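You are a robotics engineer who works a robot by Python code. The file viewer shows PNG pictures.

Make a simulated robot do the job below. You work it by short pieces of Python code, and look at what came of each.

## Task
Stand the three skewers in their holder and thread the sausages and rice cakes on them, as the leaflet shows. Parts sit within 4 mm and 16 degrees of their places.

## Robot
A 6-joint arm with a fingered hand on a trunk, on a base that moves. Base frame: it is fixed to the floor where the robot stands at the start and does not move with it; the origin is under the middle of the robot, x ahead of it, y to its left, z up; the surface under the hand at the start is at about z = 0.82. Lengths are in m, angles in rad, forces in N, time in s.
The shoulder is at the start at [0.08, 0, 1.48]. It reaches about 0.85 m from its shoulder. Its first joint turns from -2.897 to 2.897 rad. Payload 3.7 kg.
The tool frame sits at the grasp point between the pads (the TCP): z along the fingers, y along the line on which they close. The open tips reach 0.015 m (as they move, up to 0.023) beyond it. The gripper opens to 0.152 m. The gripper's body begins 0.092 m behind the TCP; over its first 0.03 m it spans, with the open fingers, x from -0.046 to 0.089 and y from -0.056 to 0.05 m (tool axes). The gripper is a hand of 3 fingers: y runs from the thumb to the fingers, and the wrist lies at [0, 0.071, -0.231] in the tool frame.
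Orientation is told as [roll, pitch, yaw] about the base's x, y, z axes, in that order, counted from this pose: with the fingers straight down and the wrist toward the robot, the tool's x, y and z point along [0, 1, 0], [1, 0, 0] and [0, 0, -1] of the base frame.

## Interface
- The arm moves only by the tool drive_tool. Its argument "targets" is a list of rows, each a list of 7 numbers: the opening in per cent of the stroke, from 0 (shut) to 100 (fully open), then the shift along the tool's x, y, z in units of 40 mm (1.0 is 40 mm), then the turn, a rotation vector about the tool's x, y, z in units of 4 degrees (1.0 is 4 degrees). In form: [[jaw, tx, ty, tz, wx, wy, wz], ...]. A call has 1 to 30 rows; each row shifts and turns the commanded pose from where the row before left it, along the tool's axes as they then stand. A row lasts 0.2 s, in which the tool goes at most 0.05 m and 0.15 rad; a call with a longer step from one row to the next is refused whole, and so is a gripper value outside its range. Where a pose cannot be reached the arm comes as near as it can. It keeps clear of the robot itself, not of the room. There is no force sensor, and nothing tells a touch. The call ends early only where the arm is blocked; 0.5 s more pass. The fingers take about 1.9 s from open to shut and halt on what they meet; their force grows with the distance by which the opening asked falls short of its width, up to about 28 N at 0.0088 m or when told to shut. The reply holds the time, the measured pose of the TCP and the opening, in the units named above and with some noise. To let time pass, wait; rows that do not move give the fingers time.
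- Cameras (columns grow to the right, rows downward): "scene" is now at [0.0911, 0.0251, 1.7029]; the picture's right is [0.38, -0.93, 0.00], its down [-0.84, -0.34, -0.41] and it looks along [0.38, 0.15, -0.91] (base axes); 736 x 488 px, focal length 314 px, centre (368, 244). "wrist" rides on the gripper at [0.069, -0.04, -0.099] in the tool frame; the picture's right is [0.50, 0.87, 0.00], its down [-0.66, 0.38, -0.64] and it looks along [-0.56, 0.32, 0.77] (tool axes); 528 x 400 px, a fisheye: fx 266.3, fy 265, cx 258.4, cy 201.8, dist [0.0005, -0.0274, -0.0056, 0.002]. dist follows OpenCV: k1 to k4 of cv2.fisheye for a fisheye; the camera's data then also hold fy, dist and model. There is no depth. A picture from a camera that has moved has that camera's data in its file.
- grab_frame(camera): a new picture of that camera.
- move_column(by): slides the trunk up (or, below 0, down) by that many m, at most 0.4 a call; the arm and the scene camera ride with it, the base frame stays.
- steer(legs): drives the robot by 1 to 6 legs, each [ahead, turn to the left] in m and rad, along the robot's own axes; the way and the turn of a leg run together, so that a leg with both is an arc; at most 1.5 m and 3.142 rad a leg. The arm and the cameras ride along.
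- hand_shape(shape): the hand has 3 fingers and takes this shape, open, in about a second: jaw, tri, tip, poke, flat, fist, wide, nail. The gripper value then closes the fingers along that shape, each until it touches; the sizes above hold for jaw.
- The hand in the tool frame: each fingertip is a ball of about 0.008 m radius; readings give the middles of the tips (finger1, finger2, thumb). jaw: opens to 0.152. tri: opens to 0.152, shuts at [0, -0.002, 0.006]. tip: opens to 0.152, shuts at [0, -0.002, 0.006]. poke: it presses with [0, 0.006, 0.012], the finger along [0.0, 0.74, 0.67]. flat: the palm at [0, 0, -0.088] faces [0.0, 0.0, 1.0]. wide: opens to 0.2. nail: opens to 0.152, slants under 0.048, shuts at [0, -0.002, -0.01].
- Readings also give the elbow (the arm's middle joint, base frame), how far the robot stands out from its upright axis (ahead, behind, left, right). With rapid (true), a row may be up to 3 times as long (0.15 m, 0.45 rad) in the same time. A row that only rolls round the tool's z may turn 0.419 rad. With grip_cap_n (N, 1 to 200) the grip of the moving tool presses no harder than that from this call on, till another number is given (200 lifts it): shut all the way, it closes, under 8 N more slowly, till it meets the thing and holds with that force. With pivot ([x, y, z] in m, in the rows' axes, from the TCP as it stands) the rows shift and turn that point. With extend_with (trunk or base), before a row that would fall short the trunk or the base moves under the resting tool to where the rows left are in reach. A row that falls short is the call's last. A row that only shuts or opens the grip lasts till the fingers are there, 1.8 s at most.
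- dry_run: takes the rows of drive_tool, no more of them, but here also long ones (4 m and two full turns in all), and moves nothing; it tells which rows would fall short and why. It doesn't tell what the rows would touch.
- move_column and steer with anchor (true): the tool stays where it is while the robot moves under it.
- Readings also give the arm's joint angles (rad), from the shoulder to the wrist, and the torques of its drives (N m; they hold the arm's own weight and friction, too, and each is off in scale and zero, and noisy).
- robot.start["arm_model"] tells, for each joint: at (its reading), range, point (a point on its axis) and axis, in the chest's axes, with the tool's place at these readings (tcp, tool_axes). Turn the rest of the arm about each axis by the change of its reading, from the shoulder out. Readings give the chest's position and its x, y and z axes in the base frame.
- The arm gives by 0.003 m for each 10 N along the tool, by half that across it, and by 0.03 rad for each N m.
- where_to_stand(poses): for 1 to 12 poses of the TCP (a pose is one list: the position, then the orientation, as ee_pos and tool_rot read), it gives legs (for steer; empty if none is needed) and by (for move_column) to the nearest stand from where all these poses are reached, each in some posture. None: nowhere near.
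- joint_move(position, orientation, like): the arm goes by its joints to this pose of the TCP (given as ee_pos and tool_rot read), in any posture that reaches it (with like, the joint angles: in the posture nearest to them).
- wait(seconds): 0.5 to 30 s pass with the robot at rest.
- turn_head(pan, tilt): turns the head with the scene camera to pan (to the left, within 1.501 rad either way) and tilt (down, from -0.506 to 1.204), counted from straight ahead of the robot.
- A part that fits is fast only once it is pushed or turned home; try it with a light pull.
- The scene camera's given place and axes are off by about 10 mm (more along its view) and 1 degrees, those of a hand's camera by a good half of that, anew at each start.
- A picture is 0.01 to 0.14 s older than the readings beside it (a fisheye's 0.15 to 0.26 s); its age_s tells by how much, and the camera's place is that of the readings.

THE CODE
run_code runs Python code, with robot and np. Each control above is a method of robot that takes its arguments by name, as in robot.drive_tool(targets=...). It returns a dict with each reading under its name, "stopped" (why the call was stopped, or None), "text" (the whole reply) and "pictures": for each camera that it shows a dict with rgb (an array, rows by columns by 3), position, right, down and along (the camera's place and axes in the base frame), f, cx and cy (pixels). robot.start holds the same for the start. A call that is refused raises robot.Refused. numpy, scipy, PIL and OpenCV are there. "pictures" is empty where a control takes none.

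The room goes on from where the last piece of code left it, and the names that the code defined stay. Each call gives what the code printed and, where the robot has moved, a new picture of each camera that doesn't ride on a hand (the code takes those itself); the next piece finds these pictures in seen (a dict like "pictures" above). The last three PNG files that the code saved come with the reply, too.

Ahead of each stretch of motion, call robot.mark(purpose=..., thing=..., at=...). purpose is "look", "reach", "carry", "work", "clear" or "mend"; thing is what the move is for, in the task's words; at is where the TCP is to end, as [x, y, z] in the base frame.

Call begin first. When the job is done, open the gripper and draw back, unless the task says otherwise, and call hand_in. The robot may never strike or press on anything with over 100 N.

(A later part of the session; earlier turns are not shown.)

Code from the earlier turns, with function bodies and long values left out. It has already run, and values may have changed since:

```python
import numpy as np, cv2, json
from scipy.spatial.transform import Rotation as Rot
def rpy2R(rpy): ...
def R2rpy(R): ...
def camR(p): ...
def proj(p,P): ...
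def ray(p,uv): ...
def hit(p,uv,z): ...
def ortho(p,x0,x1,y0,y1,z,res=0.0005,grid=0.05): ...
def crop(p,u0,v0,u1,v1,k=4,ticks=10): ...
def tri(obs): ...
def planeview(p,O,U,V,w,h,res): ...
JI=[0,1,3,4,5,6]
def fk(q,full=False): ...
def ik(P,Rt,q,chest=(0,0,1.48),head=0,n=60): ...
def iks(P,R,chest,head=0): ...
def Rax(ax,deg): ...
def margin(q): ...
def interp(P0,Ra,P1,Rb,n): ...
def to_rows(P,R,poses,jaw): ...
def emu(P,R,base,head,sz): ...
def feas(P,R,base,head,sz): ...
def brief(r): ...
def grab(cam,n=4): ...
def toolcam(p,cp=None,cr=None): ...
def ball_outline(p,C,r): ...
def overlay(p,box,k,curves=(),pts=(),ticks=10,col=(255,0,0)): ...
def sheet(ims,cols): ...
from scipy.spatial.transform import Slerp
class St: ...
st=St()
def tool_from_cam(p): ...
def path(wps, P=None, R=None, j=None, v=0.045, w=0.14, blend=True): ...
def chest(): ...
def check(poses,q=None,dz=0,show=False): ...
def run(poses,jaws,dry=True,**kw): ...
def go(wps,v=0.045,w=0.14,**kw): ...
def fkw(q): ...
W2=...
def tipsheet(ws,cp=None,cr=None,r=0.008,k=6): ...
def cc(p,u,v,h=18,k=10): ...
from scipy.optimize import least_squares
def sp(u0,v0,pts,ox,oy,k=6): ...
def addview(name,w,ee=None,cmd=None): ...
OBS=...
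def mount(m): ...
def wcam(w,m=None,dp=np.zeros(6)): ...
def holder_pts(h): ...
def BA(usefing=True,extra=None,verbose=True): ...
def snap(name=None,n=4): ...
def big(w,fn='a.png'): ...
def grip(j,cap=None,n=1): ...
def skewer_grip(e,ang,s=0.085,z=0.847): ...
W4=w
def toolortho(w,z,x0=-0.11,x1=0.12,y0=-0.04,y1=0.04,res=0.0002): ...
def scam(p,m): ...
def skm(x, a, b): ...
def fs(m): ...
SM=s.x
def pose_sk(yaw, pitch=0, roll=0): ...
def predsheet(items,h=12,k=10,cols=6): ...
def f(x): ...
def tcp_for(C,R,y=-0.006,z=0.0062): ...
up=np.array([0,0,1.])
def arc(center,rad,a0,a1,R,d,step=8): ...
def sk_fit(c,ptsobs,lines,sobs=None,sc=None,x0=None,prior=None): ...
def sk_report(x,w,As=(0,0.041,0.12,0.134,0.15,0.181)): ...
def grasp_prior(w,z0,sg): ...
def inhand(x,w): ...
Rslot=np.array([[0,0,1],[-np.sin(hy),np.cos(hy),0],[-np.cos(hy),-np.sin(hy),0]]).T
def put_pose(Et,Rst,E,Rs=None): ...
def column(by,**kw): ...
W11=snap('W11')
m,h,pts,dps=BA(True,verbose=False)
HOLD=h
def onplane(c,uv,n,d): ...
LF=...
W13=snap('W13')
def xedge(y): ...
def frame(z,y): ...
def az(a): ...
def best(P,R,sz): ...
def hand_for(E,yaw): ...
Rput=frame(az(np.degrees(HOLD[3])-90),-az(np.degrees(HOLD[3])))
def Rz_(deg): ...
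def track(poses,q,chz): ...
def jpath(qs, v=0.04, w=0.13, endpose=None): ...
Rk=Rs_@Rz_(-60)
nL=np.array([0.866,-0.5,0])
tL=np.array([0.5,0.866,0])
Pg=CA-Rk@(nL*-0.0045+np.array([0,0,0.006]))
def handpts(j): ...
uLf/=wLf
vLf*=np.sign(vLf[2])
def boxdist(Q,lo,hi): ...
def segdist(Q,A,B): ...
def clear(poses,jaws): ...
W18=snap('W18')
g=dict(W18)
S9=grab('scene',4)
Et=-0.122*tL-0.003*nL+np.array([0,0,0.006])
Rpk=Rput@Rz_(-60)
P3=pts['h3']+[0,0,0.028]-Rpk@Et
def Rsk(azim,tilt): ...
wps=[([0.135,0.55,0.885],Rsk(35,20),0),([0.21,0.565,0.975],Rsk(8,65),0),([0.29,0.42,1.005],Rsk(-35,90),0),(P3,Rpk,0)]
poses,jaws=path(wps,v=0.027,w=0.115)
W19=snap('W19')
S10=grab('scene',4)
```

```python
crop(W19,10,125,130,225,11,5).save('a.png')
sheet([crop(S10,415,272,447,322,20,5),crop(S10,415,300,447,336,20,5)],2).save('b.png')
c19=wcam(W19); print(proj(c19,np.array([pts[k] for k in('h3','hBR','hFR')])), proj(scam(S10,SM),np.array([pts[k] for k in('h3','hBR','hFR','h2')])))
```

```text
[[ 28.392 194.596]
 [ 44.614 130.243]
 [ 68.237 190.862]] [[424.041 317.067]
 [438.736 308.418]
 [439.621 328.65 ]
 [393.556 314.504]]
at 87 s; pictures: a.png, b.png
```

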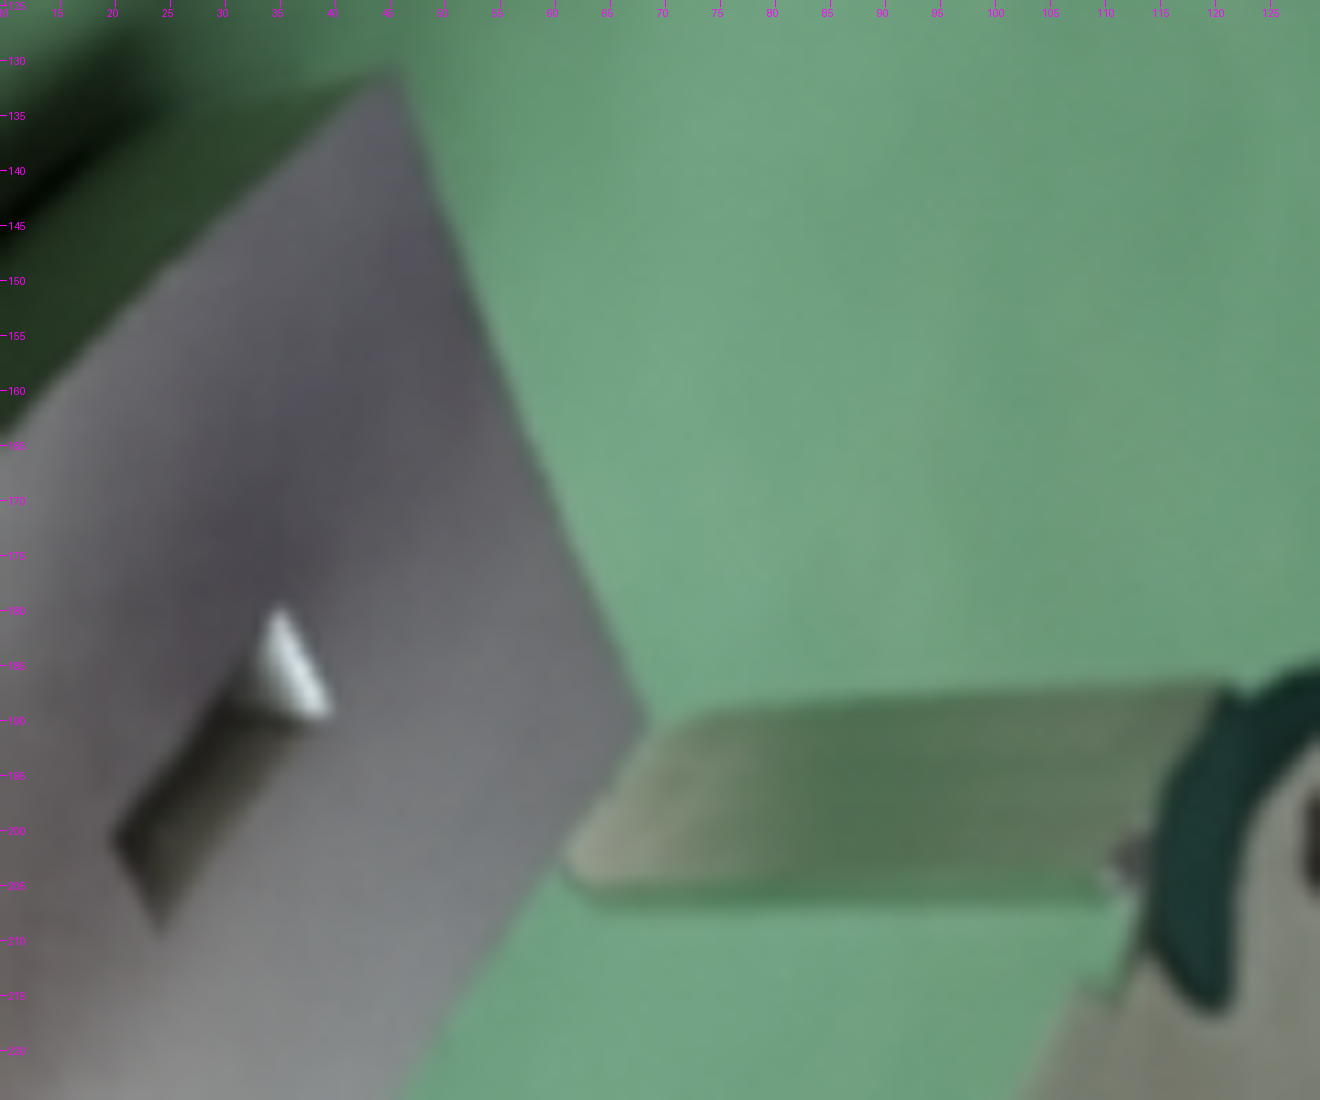

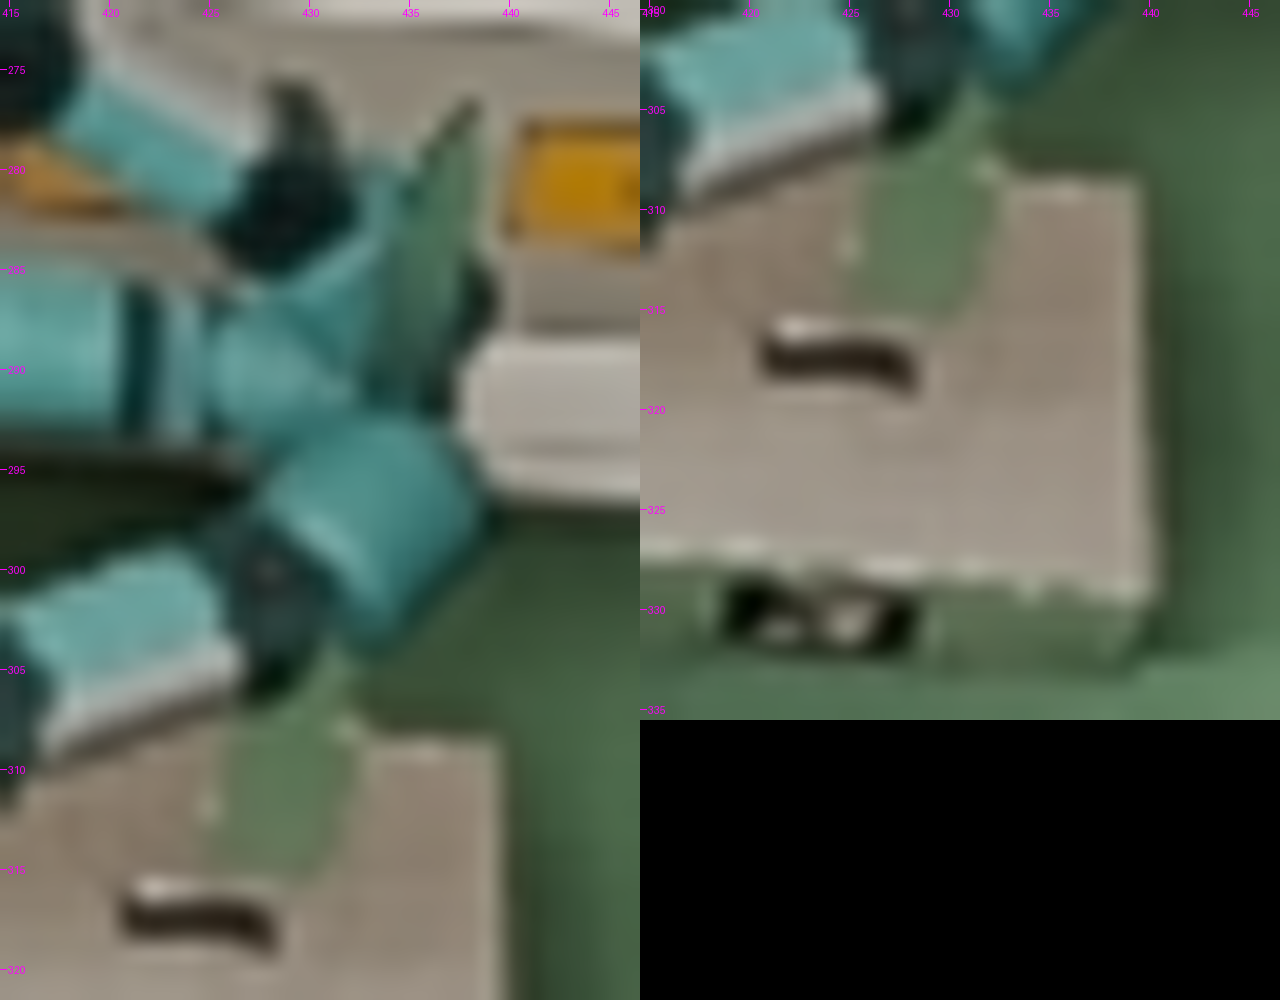

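```python
def skp(x,a,b,cz=0):
    R=Rot.from_rotvec(x[3:]).as_matrix(); return x[:3]+np.outer(np.atleast_1d(a),R[:,0])+np.outer(np.atleast_1d(b),R[:,1])+cz*R[:,2]   # origin at the handle end
def fit_put(w,woff,wpts,wlines,sc,soff,spts,prior):
    c=wcam(w)
    def f(x):
        r=[(proj(c,skp(x,a,b,cz))[0]+woff-uv)/sg for a,b,cz,uv,sg in wpts]
        for b,cz,uvs in wlines:
            A=skp(x,[0.0,0.18],[b,b],cz)-c['position']; n=np.cross(A[0],A[1]); n/=np.linalg.norm(n); r.append(ray(c,np.array(uvs)-woff)@n*266/0.5)
        r+=[(proj(sc,skp(x,a,0))[0]+soff-uv)/sg for a,uv,sg in spts]
        A=(skp(x,[0,0.181],[0,0])-w['P'])@w['R']; t=-(A[0]@prior[0])/((A[1]-A[0])@prior[0]); G=A[0]+t*(A[1]-A[0])
        r.append([(G@prior[1]-prior[2])/0.001,(G[2]-0.006)/0.002,(t*0.181-prior[3])/0.003])
        return np.concatenate(r)
    s=least_squares(f,np.r_[w['P']+w['R']@Et,Rot.from_matrix(Rslot).as_rotvec()],x_scale=0.01); sd=np.sqrt(np.diag(np.linalg.inv(s.jac.T@s.jac)))
    Rs=Rot.from_rotvec(s.x[3:]).as_matrix(); print('res',s.fun.round(1)); print('end',s.x[:3].round(4).tolist(),'sd',sd[:3]*1000,'tilt deg',np.degrees(Rot.from_matrix(Rs@Rslot.T).as_rotvec()))
    return s.x[:3],Rs
OBS['W19']=dict(h3=(29.6,195),hBR=(45.5,130),hFR=(69,190.3))
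m,h_,pts,dps=BA(True,verbose=False); MOUNT=m; HOLD=h_; print(m*1000,HOLD.round(4).tolist(),dps['W19']*1000)
c19=wcam(W19); woff=np.mean([np.array(OBS['W19'][k])-proj(c19,pts[k]) for k in OBS['W19']],0); sc=scam(S10,SM)
soff=np.mean([np.array(v)-proj(sc,pts[k]) for k,v in dict(h3=(424.5,317.2),hBR=(439.5,308.6),hFR=(440.3,329)).items()],0); print(woff,soff)
E_,Rs=fit_put(W19,woff,[(0,0,-0.001,(64.7,196.7),0.7),(0.0415,0.0079,-0.001,(110.5,204),1.0)],
  [(-0.0079,-0.001,[(75,189),(100,187.3),(121,186.3)]),(0.0079,-0.001,[(68,205),(90,204.6),(108,204)]),(0.0079,0.001,[(68,207.3),(108,206.8)])],
  sc,soff,[(0,(427.6,315.3),0.6),(0.0415,(429.3,307.5),0.9),(0.181,(437.8,276.3),0.9)],(tL,nL,-0.003,0.122))
print(pts['h3'])
for k in ((35.2,179.3),(39.8,189.7),(24,209.7),(19.5,200.7)): print(Rslot.T@(hit(c19,np.array(k)-woff,pts['h3'][2])-pts['h3'])*1000)
```

```text
[-3.303  5.632  4.558 -1.513  3.081  0.857] [0.3406, 0.2279, 0.8563, 0.0633, 0.2394, 0.0556, 0.08] [ 0.044  0.122 -0.129  0.124 -0.053 -0.377]
[ 0.276 -0.086] [0.644 0.274]
res [ 0.6  0.4 -1.3 -0.   0.  -0.1  0.3  0.1  0.3  0.  -0.5 -0.2  0.5 -0.8  0.6 -0.3  0.3  0.1 -0.5 -0.2 -1.9]
end [0.3396, 0.1444, 0.8893] sd [0.578 0.792 0.741] tilt deg [-2.461  2.942 -0.422]
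[0.346 0.148 0.856]
[  0.    -11.373  -4.316]
[  0.    -11.153   4.567]
[ 0.    10.726  4.042]
[ 0.    10.469 -3.375]
at 87 s; pictures: none, as the robot has not moved
```

```python
def correct(E,Rs,Etarget,Rt=None):
    # rigid move of the commanded pose that takes the measured (E,Rs) to the target
    dR=(Rslot if Rt is None else Rt)@Rs.T; return np.array(Etarget)+dR@(st.P-E),dR@st.R
Pq,Rq=correct(E_,Rs,pts['h3']+[0,0,0.005]); print(Pq)
Et=W19['R'].T@(E_-W19['P'])
go([(Pq,Rq,0,0.008)],w=0.03)
st.last=robot.wait(seconds=0.5)
W20=snap('W20'); S11=grab('scene',4)
c20=wcam(W20); crop(W20,25,140,145,230,11,5).save('a.png'); crop(S11,412,285,447,336,20,5).save('b.png')
print(proj(c20,np.array([pts[k] for k in('h3','hBR','hFR')])),proj(c20,W20['P']+W20['R']@Et))
```

```text
[0.348 0.153 0.978]
t 88.1 cmd [0.3484, 0.1526, 0.9785] err mm [ 1.8  0.  -0.6] rot [-0.002  0.002 -0.003] gap 0.0004
[[ 60.521 198.991]
 [ 76.407 131.324]
 [101.999 194.495]] [ 65.52  198.298]
at 89 s; pictures: scene, a.png, b.png
```

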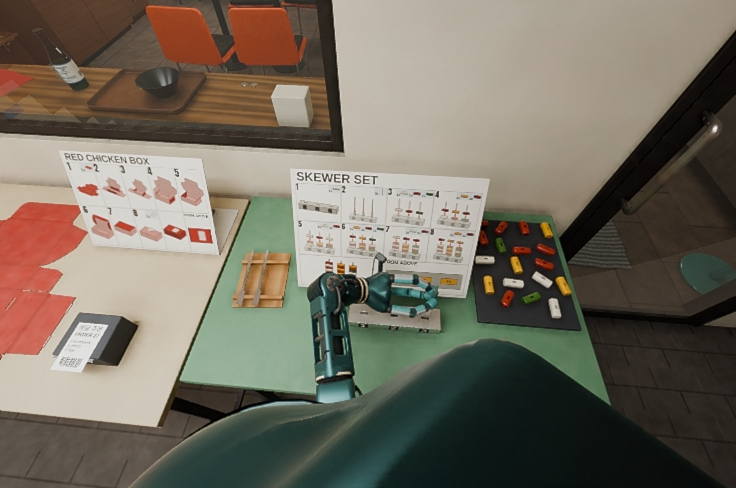

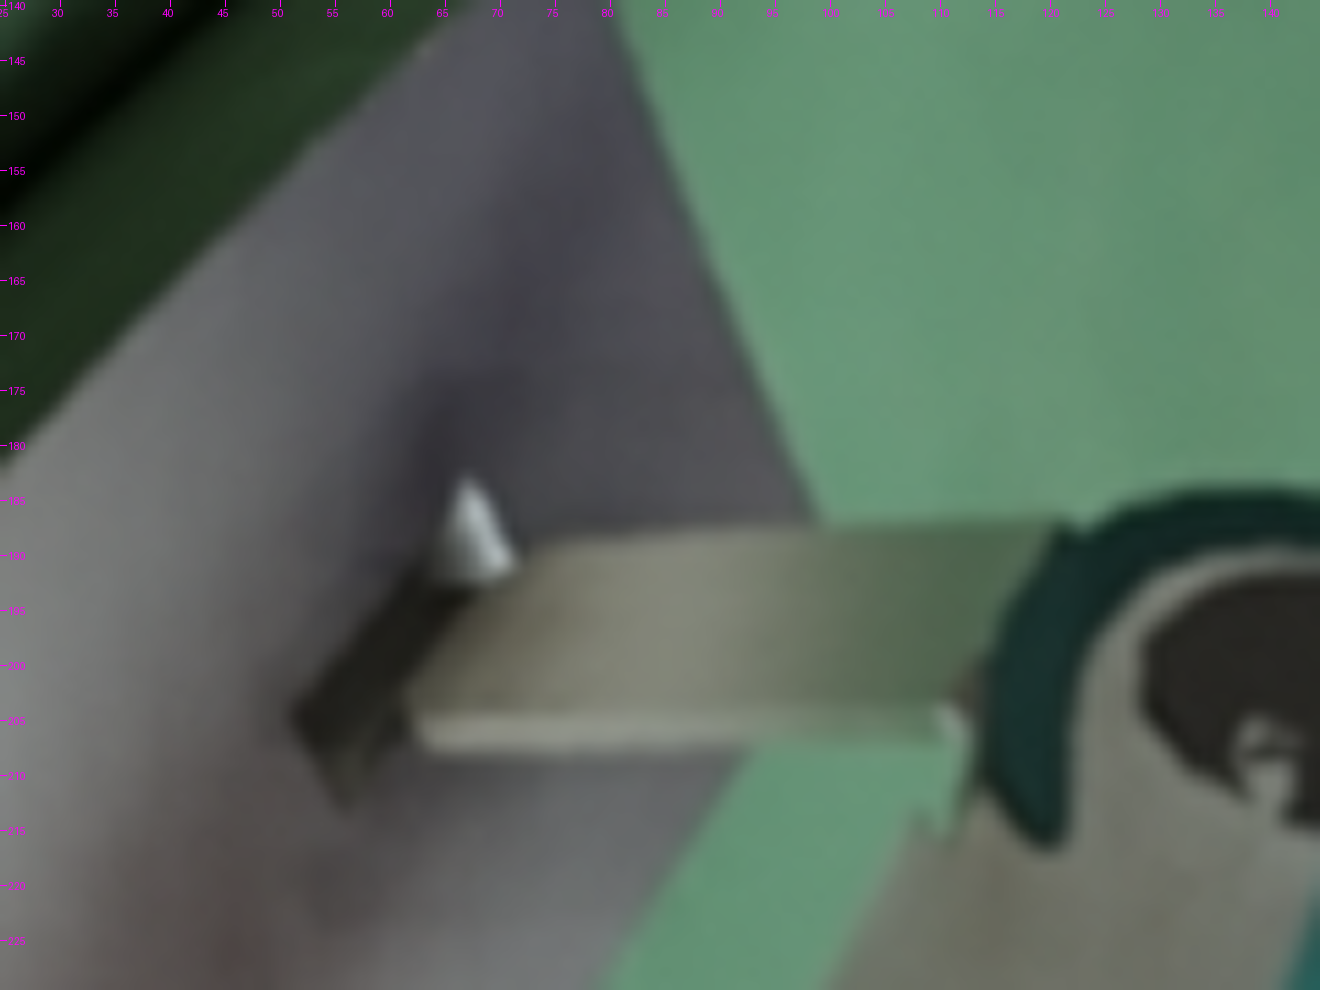

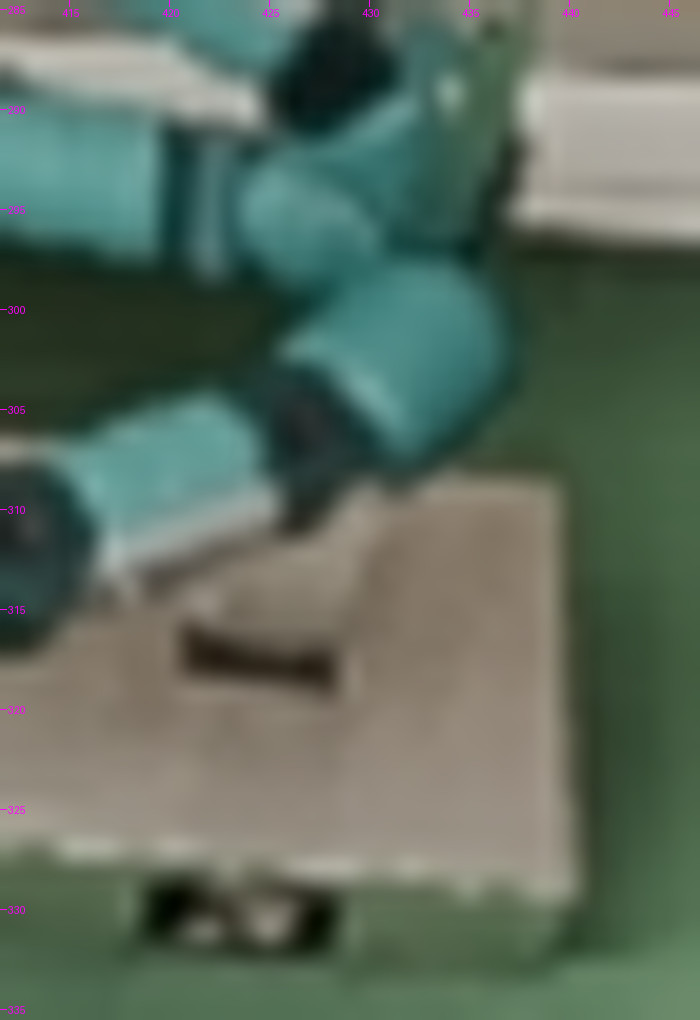

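```python
robot.mark(purpose='work',thing='skewer',at=(st.P-[0,0,0.04]).tolist())
t0=st.last['joint torques']
go([(st.P-[0,0,0.012],None,0,0.004),(st.P-[0,0,0.033],None,0,0.007)])
print(t0,st.last['joint torques'],st.last['fingertips'])
st.last=robot.wait(seconds=0.5)
W21=snap('W21'); crop(W21,50,150,170,240,11,5).save('a.png')
```

```text
t 90.1 cmd [0.3484, 0.1526, 0.9455] err mm [ 1.4 -0.1  0.1] rot [-0.003  0.004 -0.003] gap 0.0004
[1.18, 5.91, -0.55, 3.11, -1.45, 0.07, -0.4] [0.12, 6.23, -0.84, 3.23, -1.31, -0.07, -0.31] [[0.0072, 0.0045, 0.0062], [-0.0103, 0.0052, 0.0056], [0.0003, -0.0059, 0.0072]]
at 91 s; pictures: scene, a.png
```

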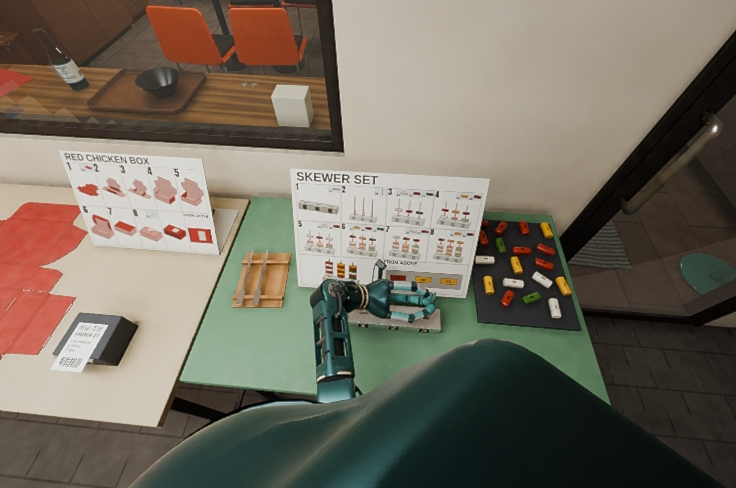

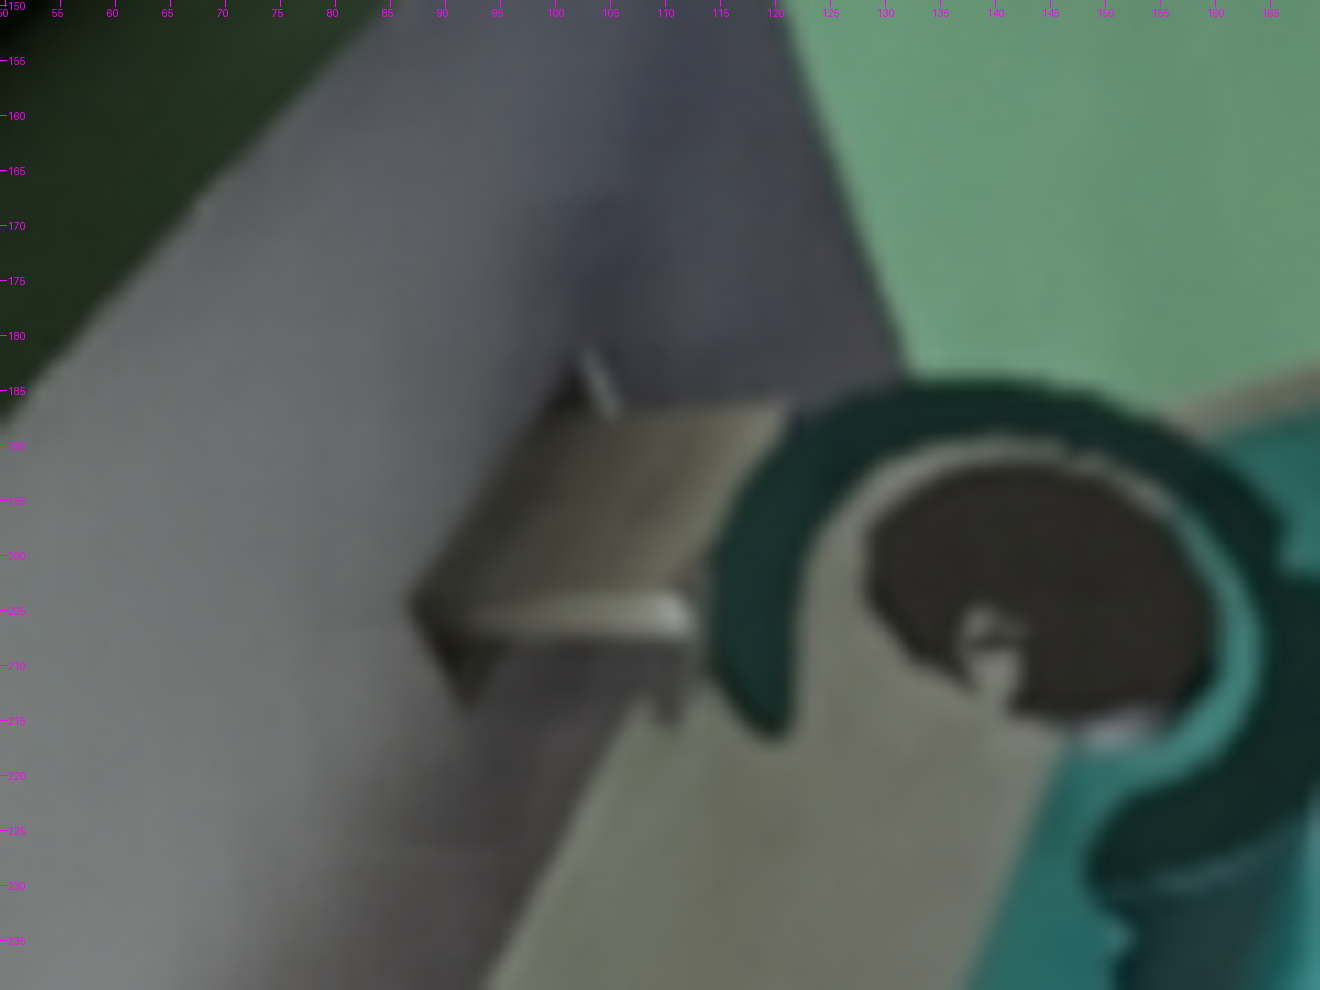

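```python
go([(st.P-[0,0,0.0075],None,0,0.003)])
print(st.last['joint torques'],st.last['fingertips'])
st.last=robot.wait(seconds=0.5); print(st.last['joint torques'],st.last['ee_pos'])
W22=snap('W22'); sheet([crop(W21,75,170,135,225,11,5),crop(W22,75,170,135,225,11,5)],2).save('a.png')
```

```text
t 91.6 cmd [0.3484, 0.1526, 0.938] err mm [1.6 0.8 3.7] rot [-0.007 -0.001 -0.   ] gap 0.0004
[1.41, 4.35, -0.31, 1.55, 1.03, 0.13, 0.18] [[0.0072, 0.0045, 0.0062], [-0.0103, 0.0052, 0.0056], [0.0007, -0.0049, 0.0058]]
[1.01, 4.29, -0.44, 1.74, 1.05, 0.11, 0.15] [0.3501, 0.1533, 0.9417]
at 92 s; pictures: scene, a.png
```

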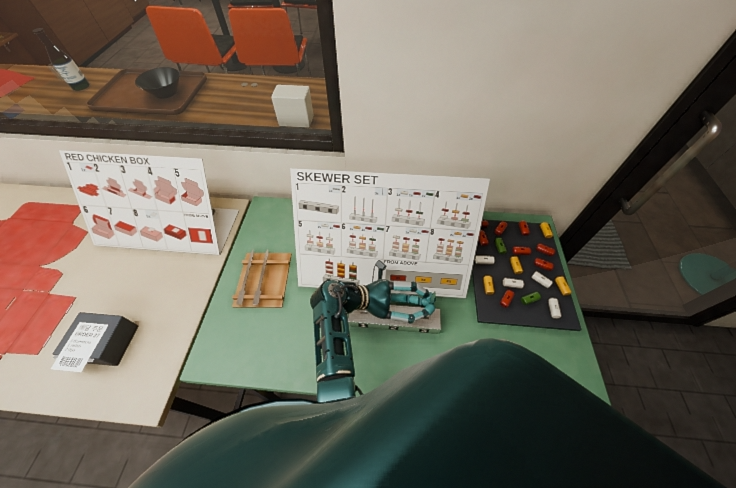

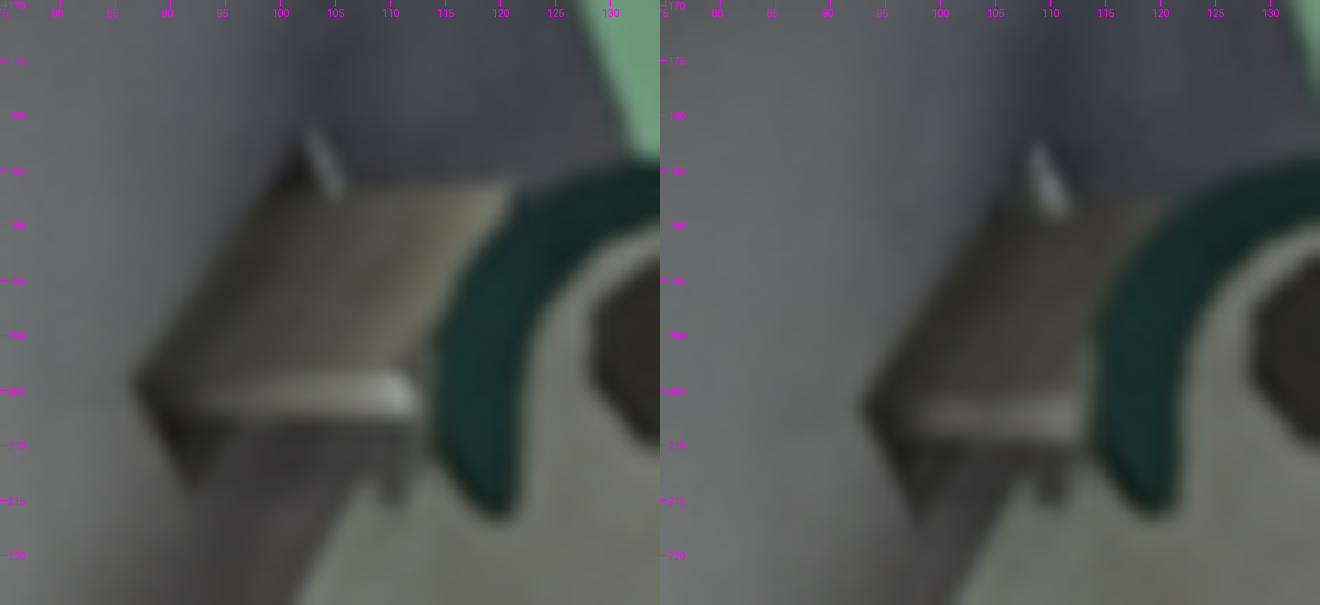

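```python
O=LF['BL']+vLf*0.342
sheet([planeview(wcam(W13),LF['BL']+vLf*0.085+uLf*0.06,uLf,-vLf,0.12,0.085,0.00012)],1).save('a.png')
planeview(wcam(W11),LF['BL']+vLf*0.20+uLf*0.24,uLf,-vLf,0.25,0.2,0.0002).save('b.png')
```

```text
at 92 s; pictures: a.png, b.png
```

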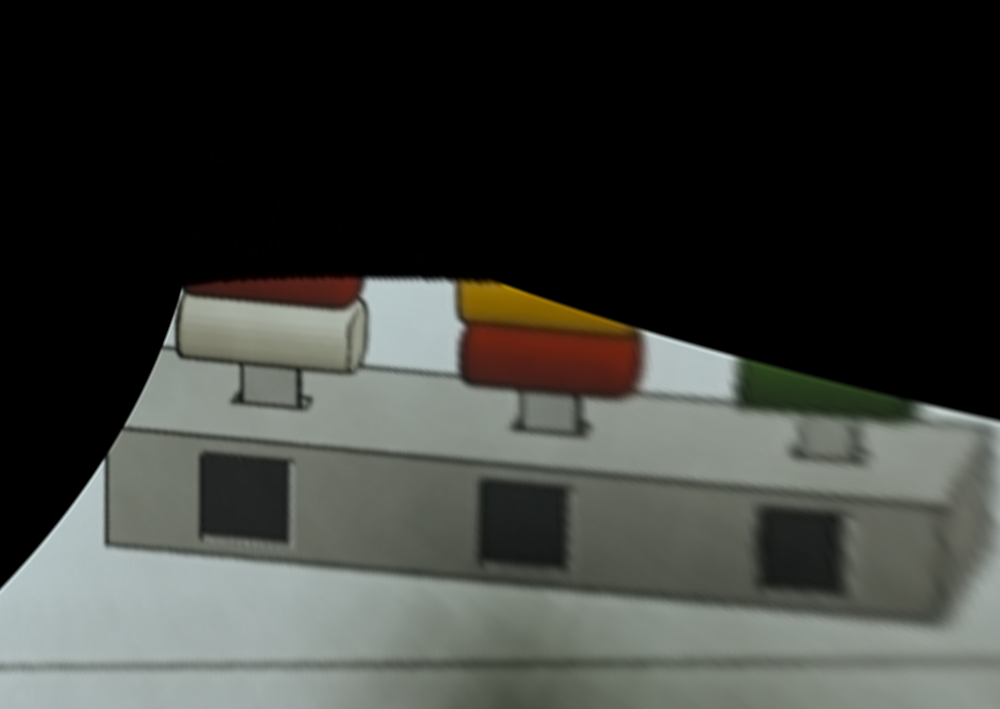

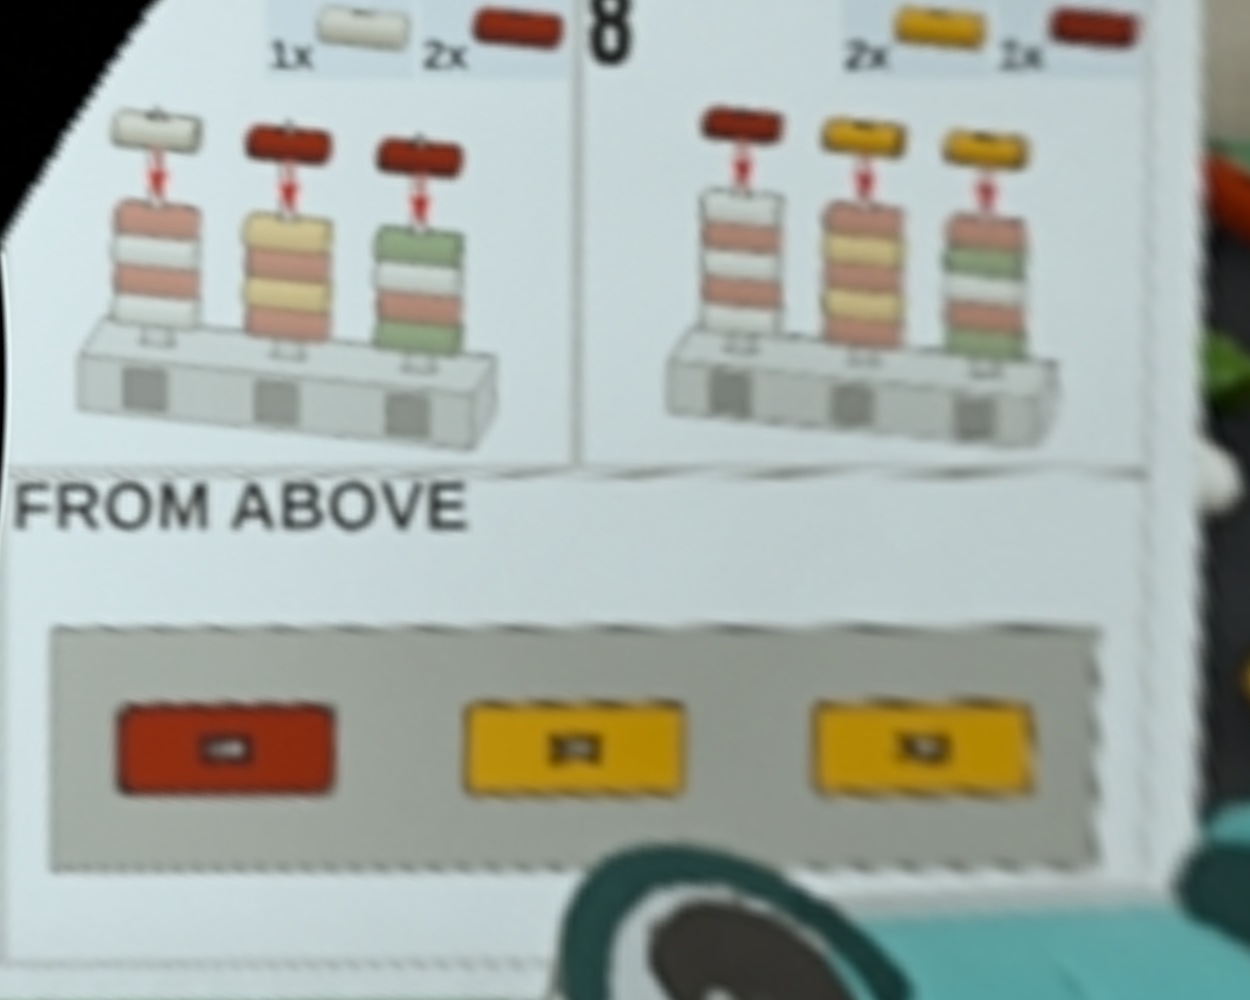

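```python
go([(st.P+[0,0,0.0085],None,0,0.003)])
st.last=robot.wait(seconds=0.5); print(st.last['joint torques'],st.last['ee_pos'])
W23=snap('W23'); sheet([crop(W22,75,170,135,225,11,5),crop(W23,75,170,135,225,11,5)],2).save('a.png')
```

```text
t 93.2 cmd [0.3484, 0.1526, 0.9465] err mm [3.1 2.4 0.1] rot [-0.     0.    -0.001] gap 0.0004
[1.34, 6.77, -0.48, 3.24, -1.42, -0.02, -0.36] [0.3516, 0.155, 0.9466]
at 94 s; pictures: scene, a.png
```

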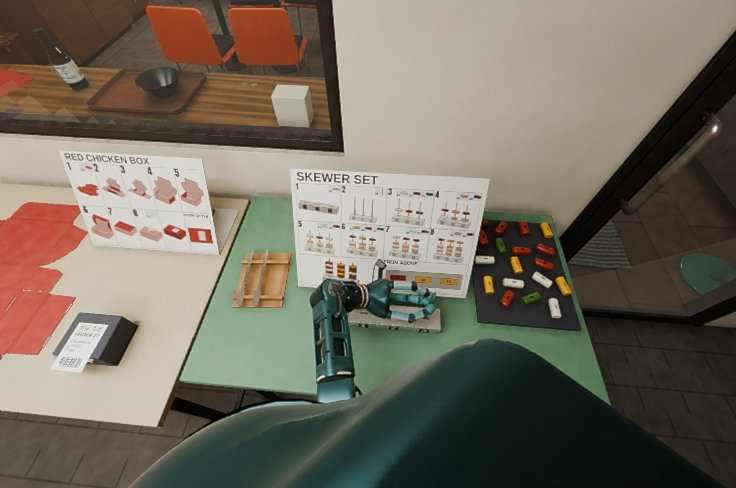

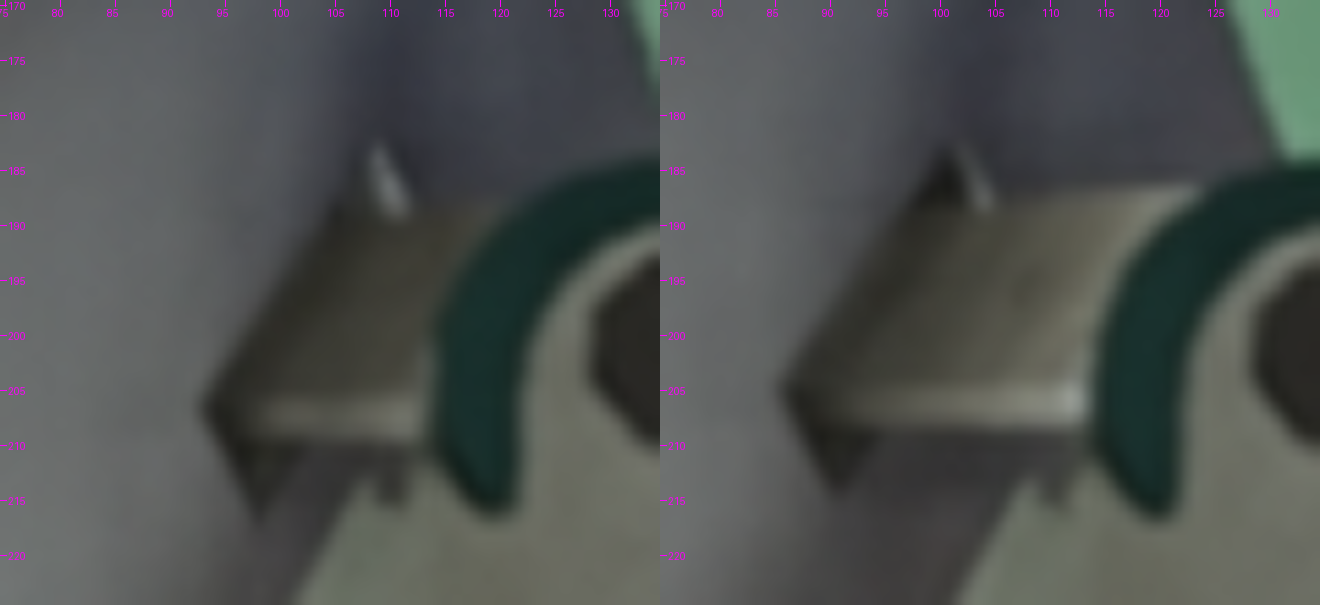

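```python
go([(st.P-[0,0,0.0065],None,0,0.004)])
robot.mark(purpose='clear',thing='skewer',at=(st.P-0.05*st.R[:,2]).tolist())
grip(16)
go([(st.P-0.03*st.R[:,2]+[0,0,0.003],None,18,0.015),(st.P-0.07*st.R[:,2]+[-0.01,0,0.02],None,22,0.03)])
c,h=chest()
for yaw in (9,-51,69):
    print('rack',yaw,[[(q[JI].round(2).tolist(),round(float(margin(q)),2)) for q in iks([0.393,0.64,0.846],pose_sk(yaw),(c[0],c[1],sz),h)] for sz in (1.39,1.33)])
for yaw in (125,65):
  for ye in (0.48,0.58):
    for roll in (0,-12,-24):
        R=Rax('z',125)@Rax('x',roll)@Rax('z',-125)@pose_sk(yaw)
        print('edge',yaw,ye,roll,[[(q[JI].round(1).tolist(),round(float(margin(q)),2)) for q in iks([0.135,ye,0.835],R,(c[0],c[1],sz),h)] for sz in (1.46,1.39,1.33)])
W24=snap('W24'); big(W24)
```

```text
t 94.3 cmd [0.3484, 0.1526, 0.94] err mm [1.7 1.6 2.3] rot [-0.003 -0.    -0.005] gap 0.0004
grip t 95.6 gap 0.0249 tips [[0.0173, 0.0095, 0.0059], [-0.0185, 0.0103, 0.0059], [-0.0003, -0.0214, 0.0066]] None
t 96.9 cmd [0.3334, 0.2223, 0.9627] err mm [2.2 2.2 0.5] rot [-0.001  0.002  0.002] gap 0.033
rack 9 [[], [([0.4, 0.77, 0.82, 0.65, -1.3, 1.93], 0.52)]]
rack -51 [[], []]
rack 69 [[], []]
edge 125 0.48 0 [[], [], []]
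edge 125 0.48 -12 [[], [], []]
edge 125 0.48 -24 [[([0.1, -0.2, 1.7, 0.1, -1.8, 0.3], 0.2)], [], []]
edge 125 0.58 0 [[([-0.0, 0.4, 0.9, 0.3, -2.0, 0.4], 0.02)], [], []]
edge 125 0.58 -12 [[([-0.1, 0.2, 1.3, 0.2, -1.9, 0.5], 0.09)], [], []]
edge 125 0.58 -24 [[([-0.1, 0.1, 1.4, 0.1, -1.8, 0.5], 0.24)], [], []]
edge 65 0.48 0 [[([0.3, -0.0, 1.5, 0.6, -1.8, 1.2], 0.19)], [], []]
edge 65 0.48 -12 [[([0.3, -0.2, 1.7, 0.6, -1.6, 1.0], 0.36)], [([0.3, -0.2, 2.0, 0.6, -1.9, 1.2], 0.14)], []]
edge 65 0.48 -24 [[([0.3, -0.3, 1.8, 0.6, -1.4, 0.9], 0.59)], [([0.3, -0.3, 2.0, 0.6, -1.6, 1.1], 0.37)], [([0.3, -0.3, 2.3, 0.6, -1.8, 1.2], 0.17)]]
edge 65 0.58 0 [[([0.1, 0.2, 1.2, 0.7, -1.6, 1.3], 0.37)], [([0.1, 0.2, 1.6, 0.7, -1.9, 1.5], 0.16)], []]
edge 65 0.58 -12 [[([0.1, 0.1, 1.5, 0.6, -1.5, 1.2], 0.52)], [([0.1, 0.0, 1.7, 0.6, -1.7, 1.4], 0.3)], [([0.1, 0.1, 1.9, 0.7, -1.9, 1.5], 0.12)]]
edge 65 0.58 -24 [[([0.0, -0.1, 1.6, 0.6, -1.3, 1.2], 0.73)], [([0.0, -0.1, 1.8, 0.5, -1.5, 1.3], 0.5)], [([0.0, -0.1, 2.1, 0.5, -1.7, 1.4], 0.3)]]
at 97 s; pictures: scene, a.png
```

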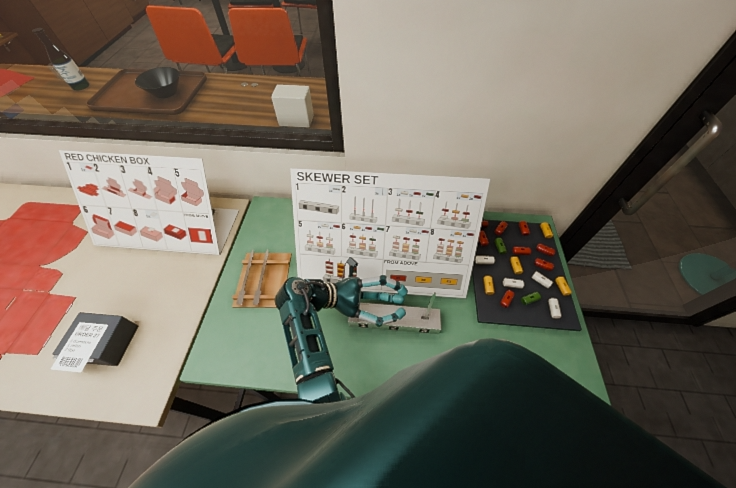

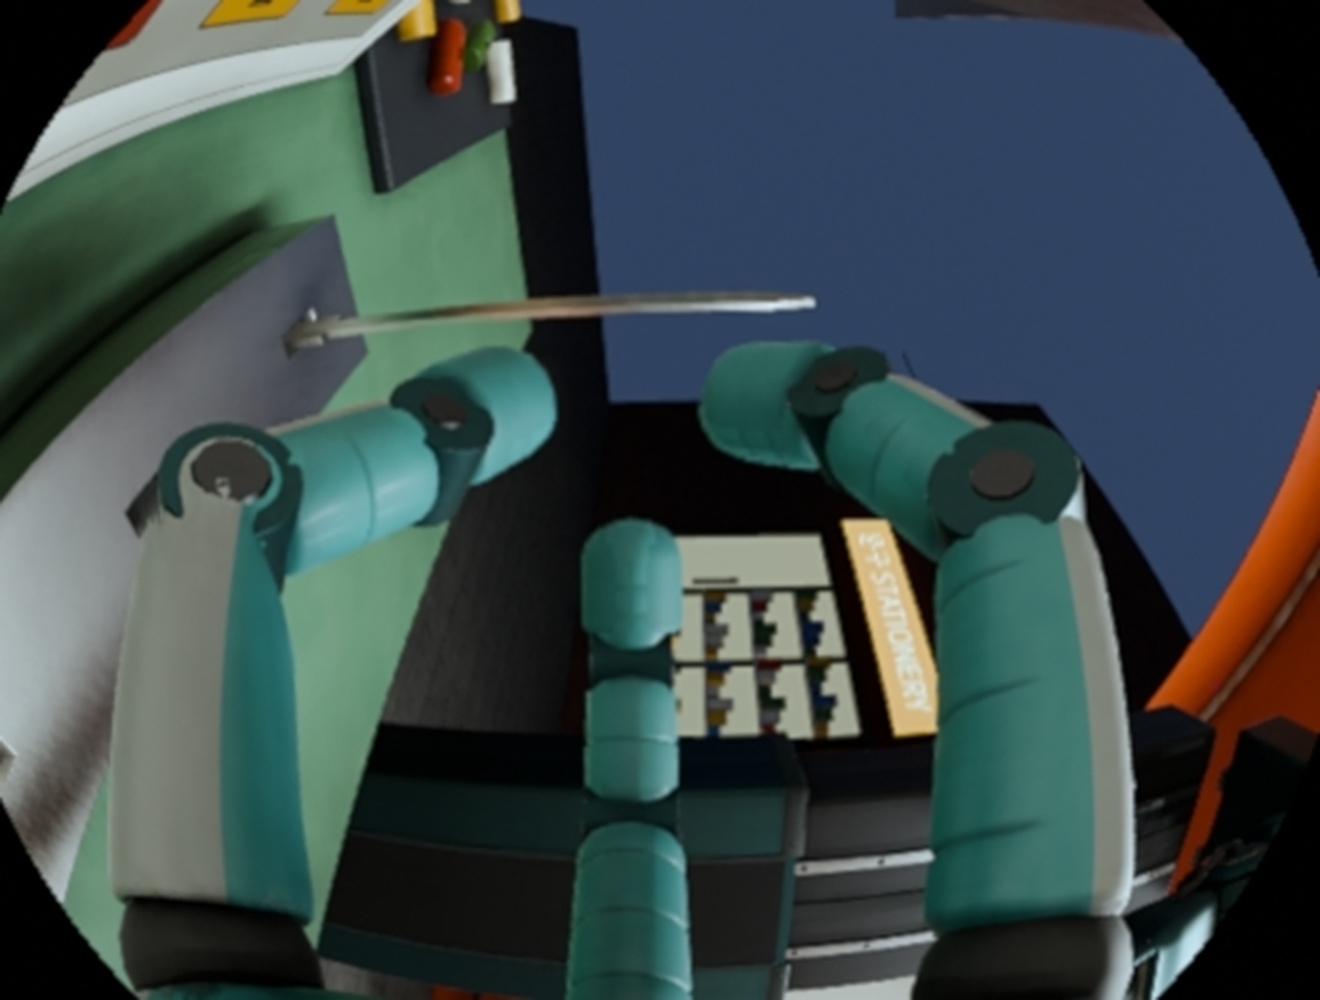

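```python
def xedge(y): return 0.123+0.063*(0.485-y)
for sz in (1.35,1.37,1.39):
    print(sz,'pick',[round(float(margin(q)),2) if e<1e-3 else -1 for q,e in (ik(P,pose_sk(9),[0.4,0.77,0,0.8,0.65,-1.3,1.93],(c[0],c[1],sz),h) for P in ([0.394,0.615,0.846],[0.387,0.66,0.846]))])
for sz in (1.35,1.39,1.43,1.46):
  for ye in (0.55,0.60,0.64):
    out=[]
    for yaw,roll in ((130,-10),(130,-20),(130,-30),(130,-38)):
        q,e=ik([xedge(ye)+0.016,ye,0.836],pose_sk(yaw,0,roll),[-0.1,0.2,0,1.3,0.2,-1.8,0.5],(c[0],c[1],sz),h); out.append(round(float(margin(q)),2) if e<1e-3 else -1)
    print(sz,ye,out)
```

```text
1.35 pick [0.55, 0.31]
1.37 pick [0.43, 0.04]
1.39 pick [0.26, -1]
1.35 0.55 [-1, -1, -1, 0.07]
1.35 0.6 [-1, -1, -1, 0.07]
1.35 0.64 [-1, -1, -1, 0.09]
1.39 0.55 [-1, -1, 0.05, 0.22]
1.39 0.6 [-1, -1, 0.07, 0.22]
1.39 0.64 [-1, -1, 0.11, 0.24]
1.43 0.55 [-1, 0.03, 0.2, 0.37]
1.43 0.6 [-1, 0.07, 0.22, 0.37]
1.43 0.64 [0.04, 0.12, 0.26, 0.39]
1.46 0.55 [0.01, 0.14, 0.32, 0.49]
1.46 0.6 [0.09, 0.19, 0.34, 0.49]
1.46 0.64 [0.18, 0.25, 0.38, 0.51]
at 97 s; pictures: none, as the robot has not moved
```

```python
A3=pts['h3']; SEGS={'A':(A3,A3+[0,0,0.152])}
c4=wcam(W4,dp=dps['W4']); c2=wcam(W2,dp=dps['W2'])
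eB=hit(c2,(191.3,153),0.8413); sB=hit(c2,(210.8,112.3),0.8413); tB=hit(c4,(220,2),0.8413); dB=(tB-eB)/np.linalg.norm(tB-eB); yawB=np.degrees(np.arctan2(dB[1],dB[0])); print(eB,sB,tB,yawB)
RB=pose_sk(yawB); CB=eB+dB*0.083; CB[2]=0.8402
PB=tcp_for(CB,RB,-0.005,-0.0052); print(PB)
robot.mark(purpose='reach',thing='skewer',at=PB.tolist())
r=robot.hand_shape(shape='nail'); st.last=r; st.jaw=100
column(-0.05)
Rm_=Slerp([0,1],Rot.from_matrix([st.R,RB]))(0.5).as_matrix()
poses,jaws=path([([0.33,0.42,0.95],Rm_,17),([0.385,0.60,0.905],RB,17),(PB+[0,0,0.035],RB,17,0.025)],v=0.045,w=0.14); n=len(poses)
print(n,check(poses),clear(poses,np.interp(np.arange(1,n+1),[1,10],[100,17])))
```

```text
[0.319 0.605 0.841] [0.362 0.612 0.841] [0.468 0.628 0.841] 8.822126935856657
[0.402 0.613 0.835]
column t 99.1 None err mm [2.9 1.4 2.1] [-0.0716, 0.2042, 1.3463] gap 0.1514
14 {'margin': np.float64(0.03), 'maxstep': np.float64(0.18), 'elbowz': np.float64(1.017), 'q': array([ 0.45,  0.73,  0.  ,  0.91,  0.65, -1.38,  1.93])} {'table': (17.7, 0, 18), 'holder': (-6.6, 0, 23), 'leaflet': (38.1, 0, 18), 'A': (85.1, 0, 0)}
at 99 s; pictures: scene
```

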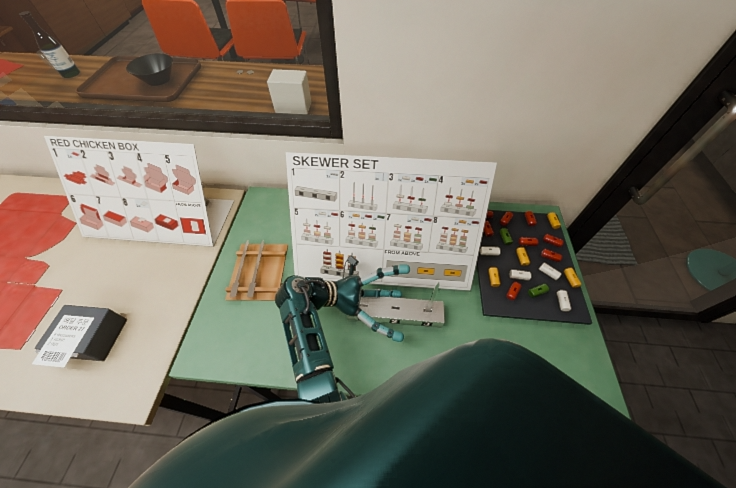

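```python
print(st.last['joint torques'],st.last['fingertips'],st.last['ee_pos'])
W25=snap('W25'); c25=wcam(W25)
hp=np.array([pts[k] for k in ('hFL','hBL','hBR','hFR','hFL')]); hp=np.concatenate([np.linspace(a,b,15) for a,b in zip(hp[:-1],hp[1:])])
overlay(W25,(0,0,528,400),2,[proj(c25,hp)],[proj(c25,pts['h3']),proj(c25,pts['h2'])],ticks=20).save('a.png')
S12=grab('scene',4); sc=scam(S12,SM); overlay(S12,(335,250,455,345),10,[proj(sc,hp)],[proj(sc,pts[k]) for k in ('h1','h2','h3')]).save('b.png')
```

```text
[1.17, 3.9, 0.09, 0.92, 0.65, -0.51, -0.16] [[0.0735, 0.0415, 0.0064], [-0.0731, 0.0423, 0.0056], [0.0005, -0.0827, 0.0064]] [0.3363, 0.2237, 0.9148]
at 99 s; pictures: a.png, b.png
```

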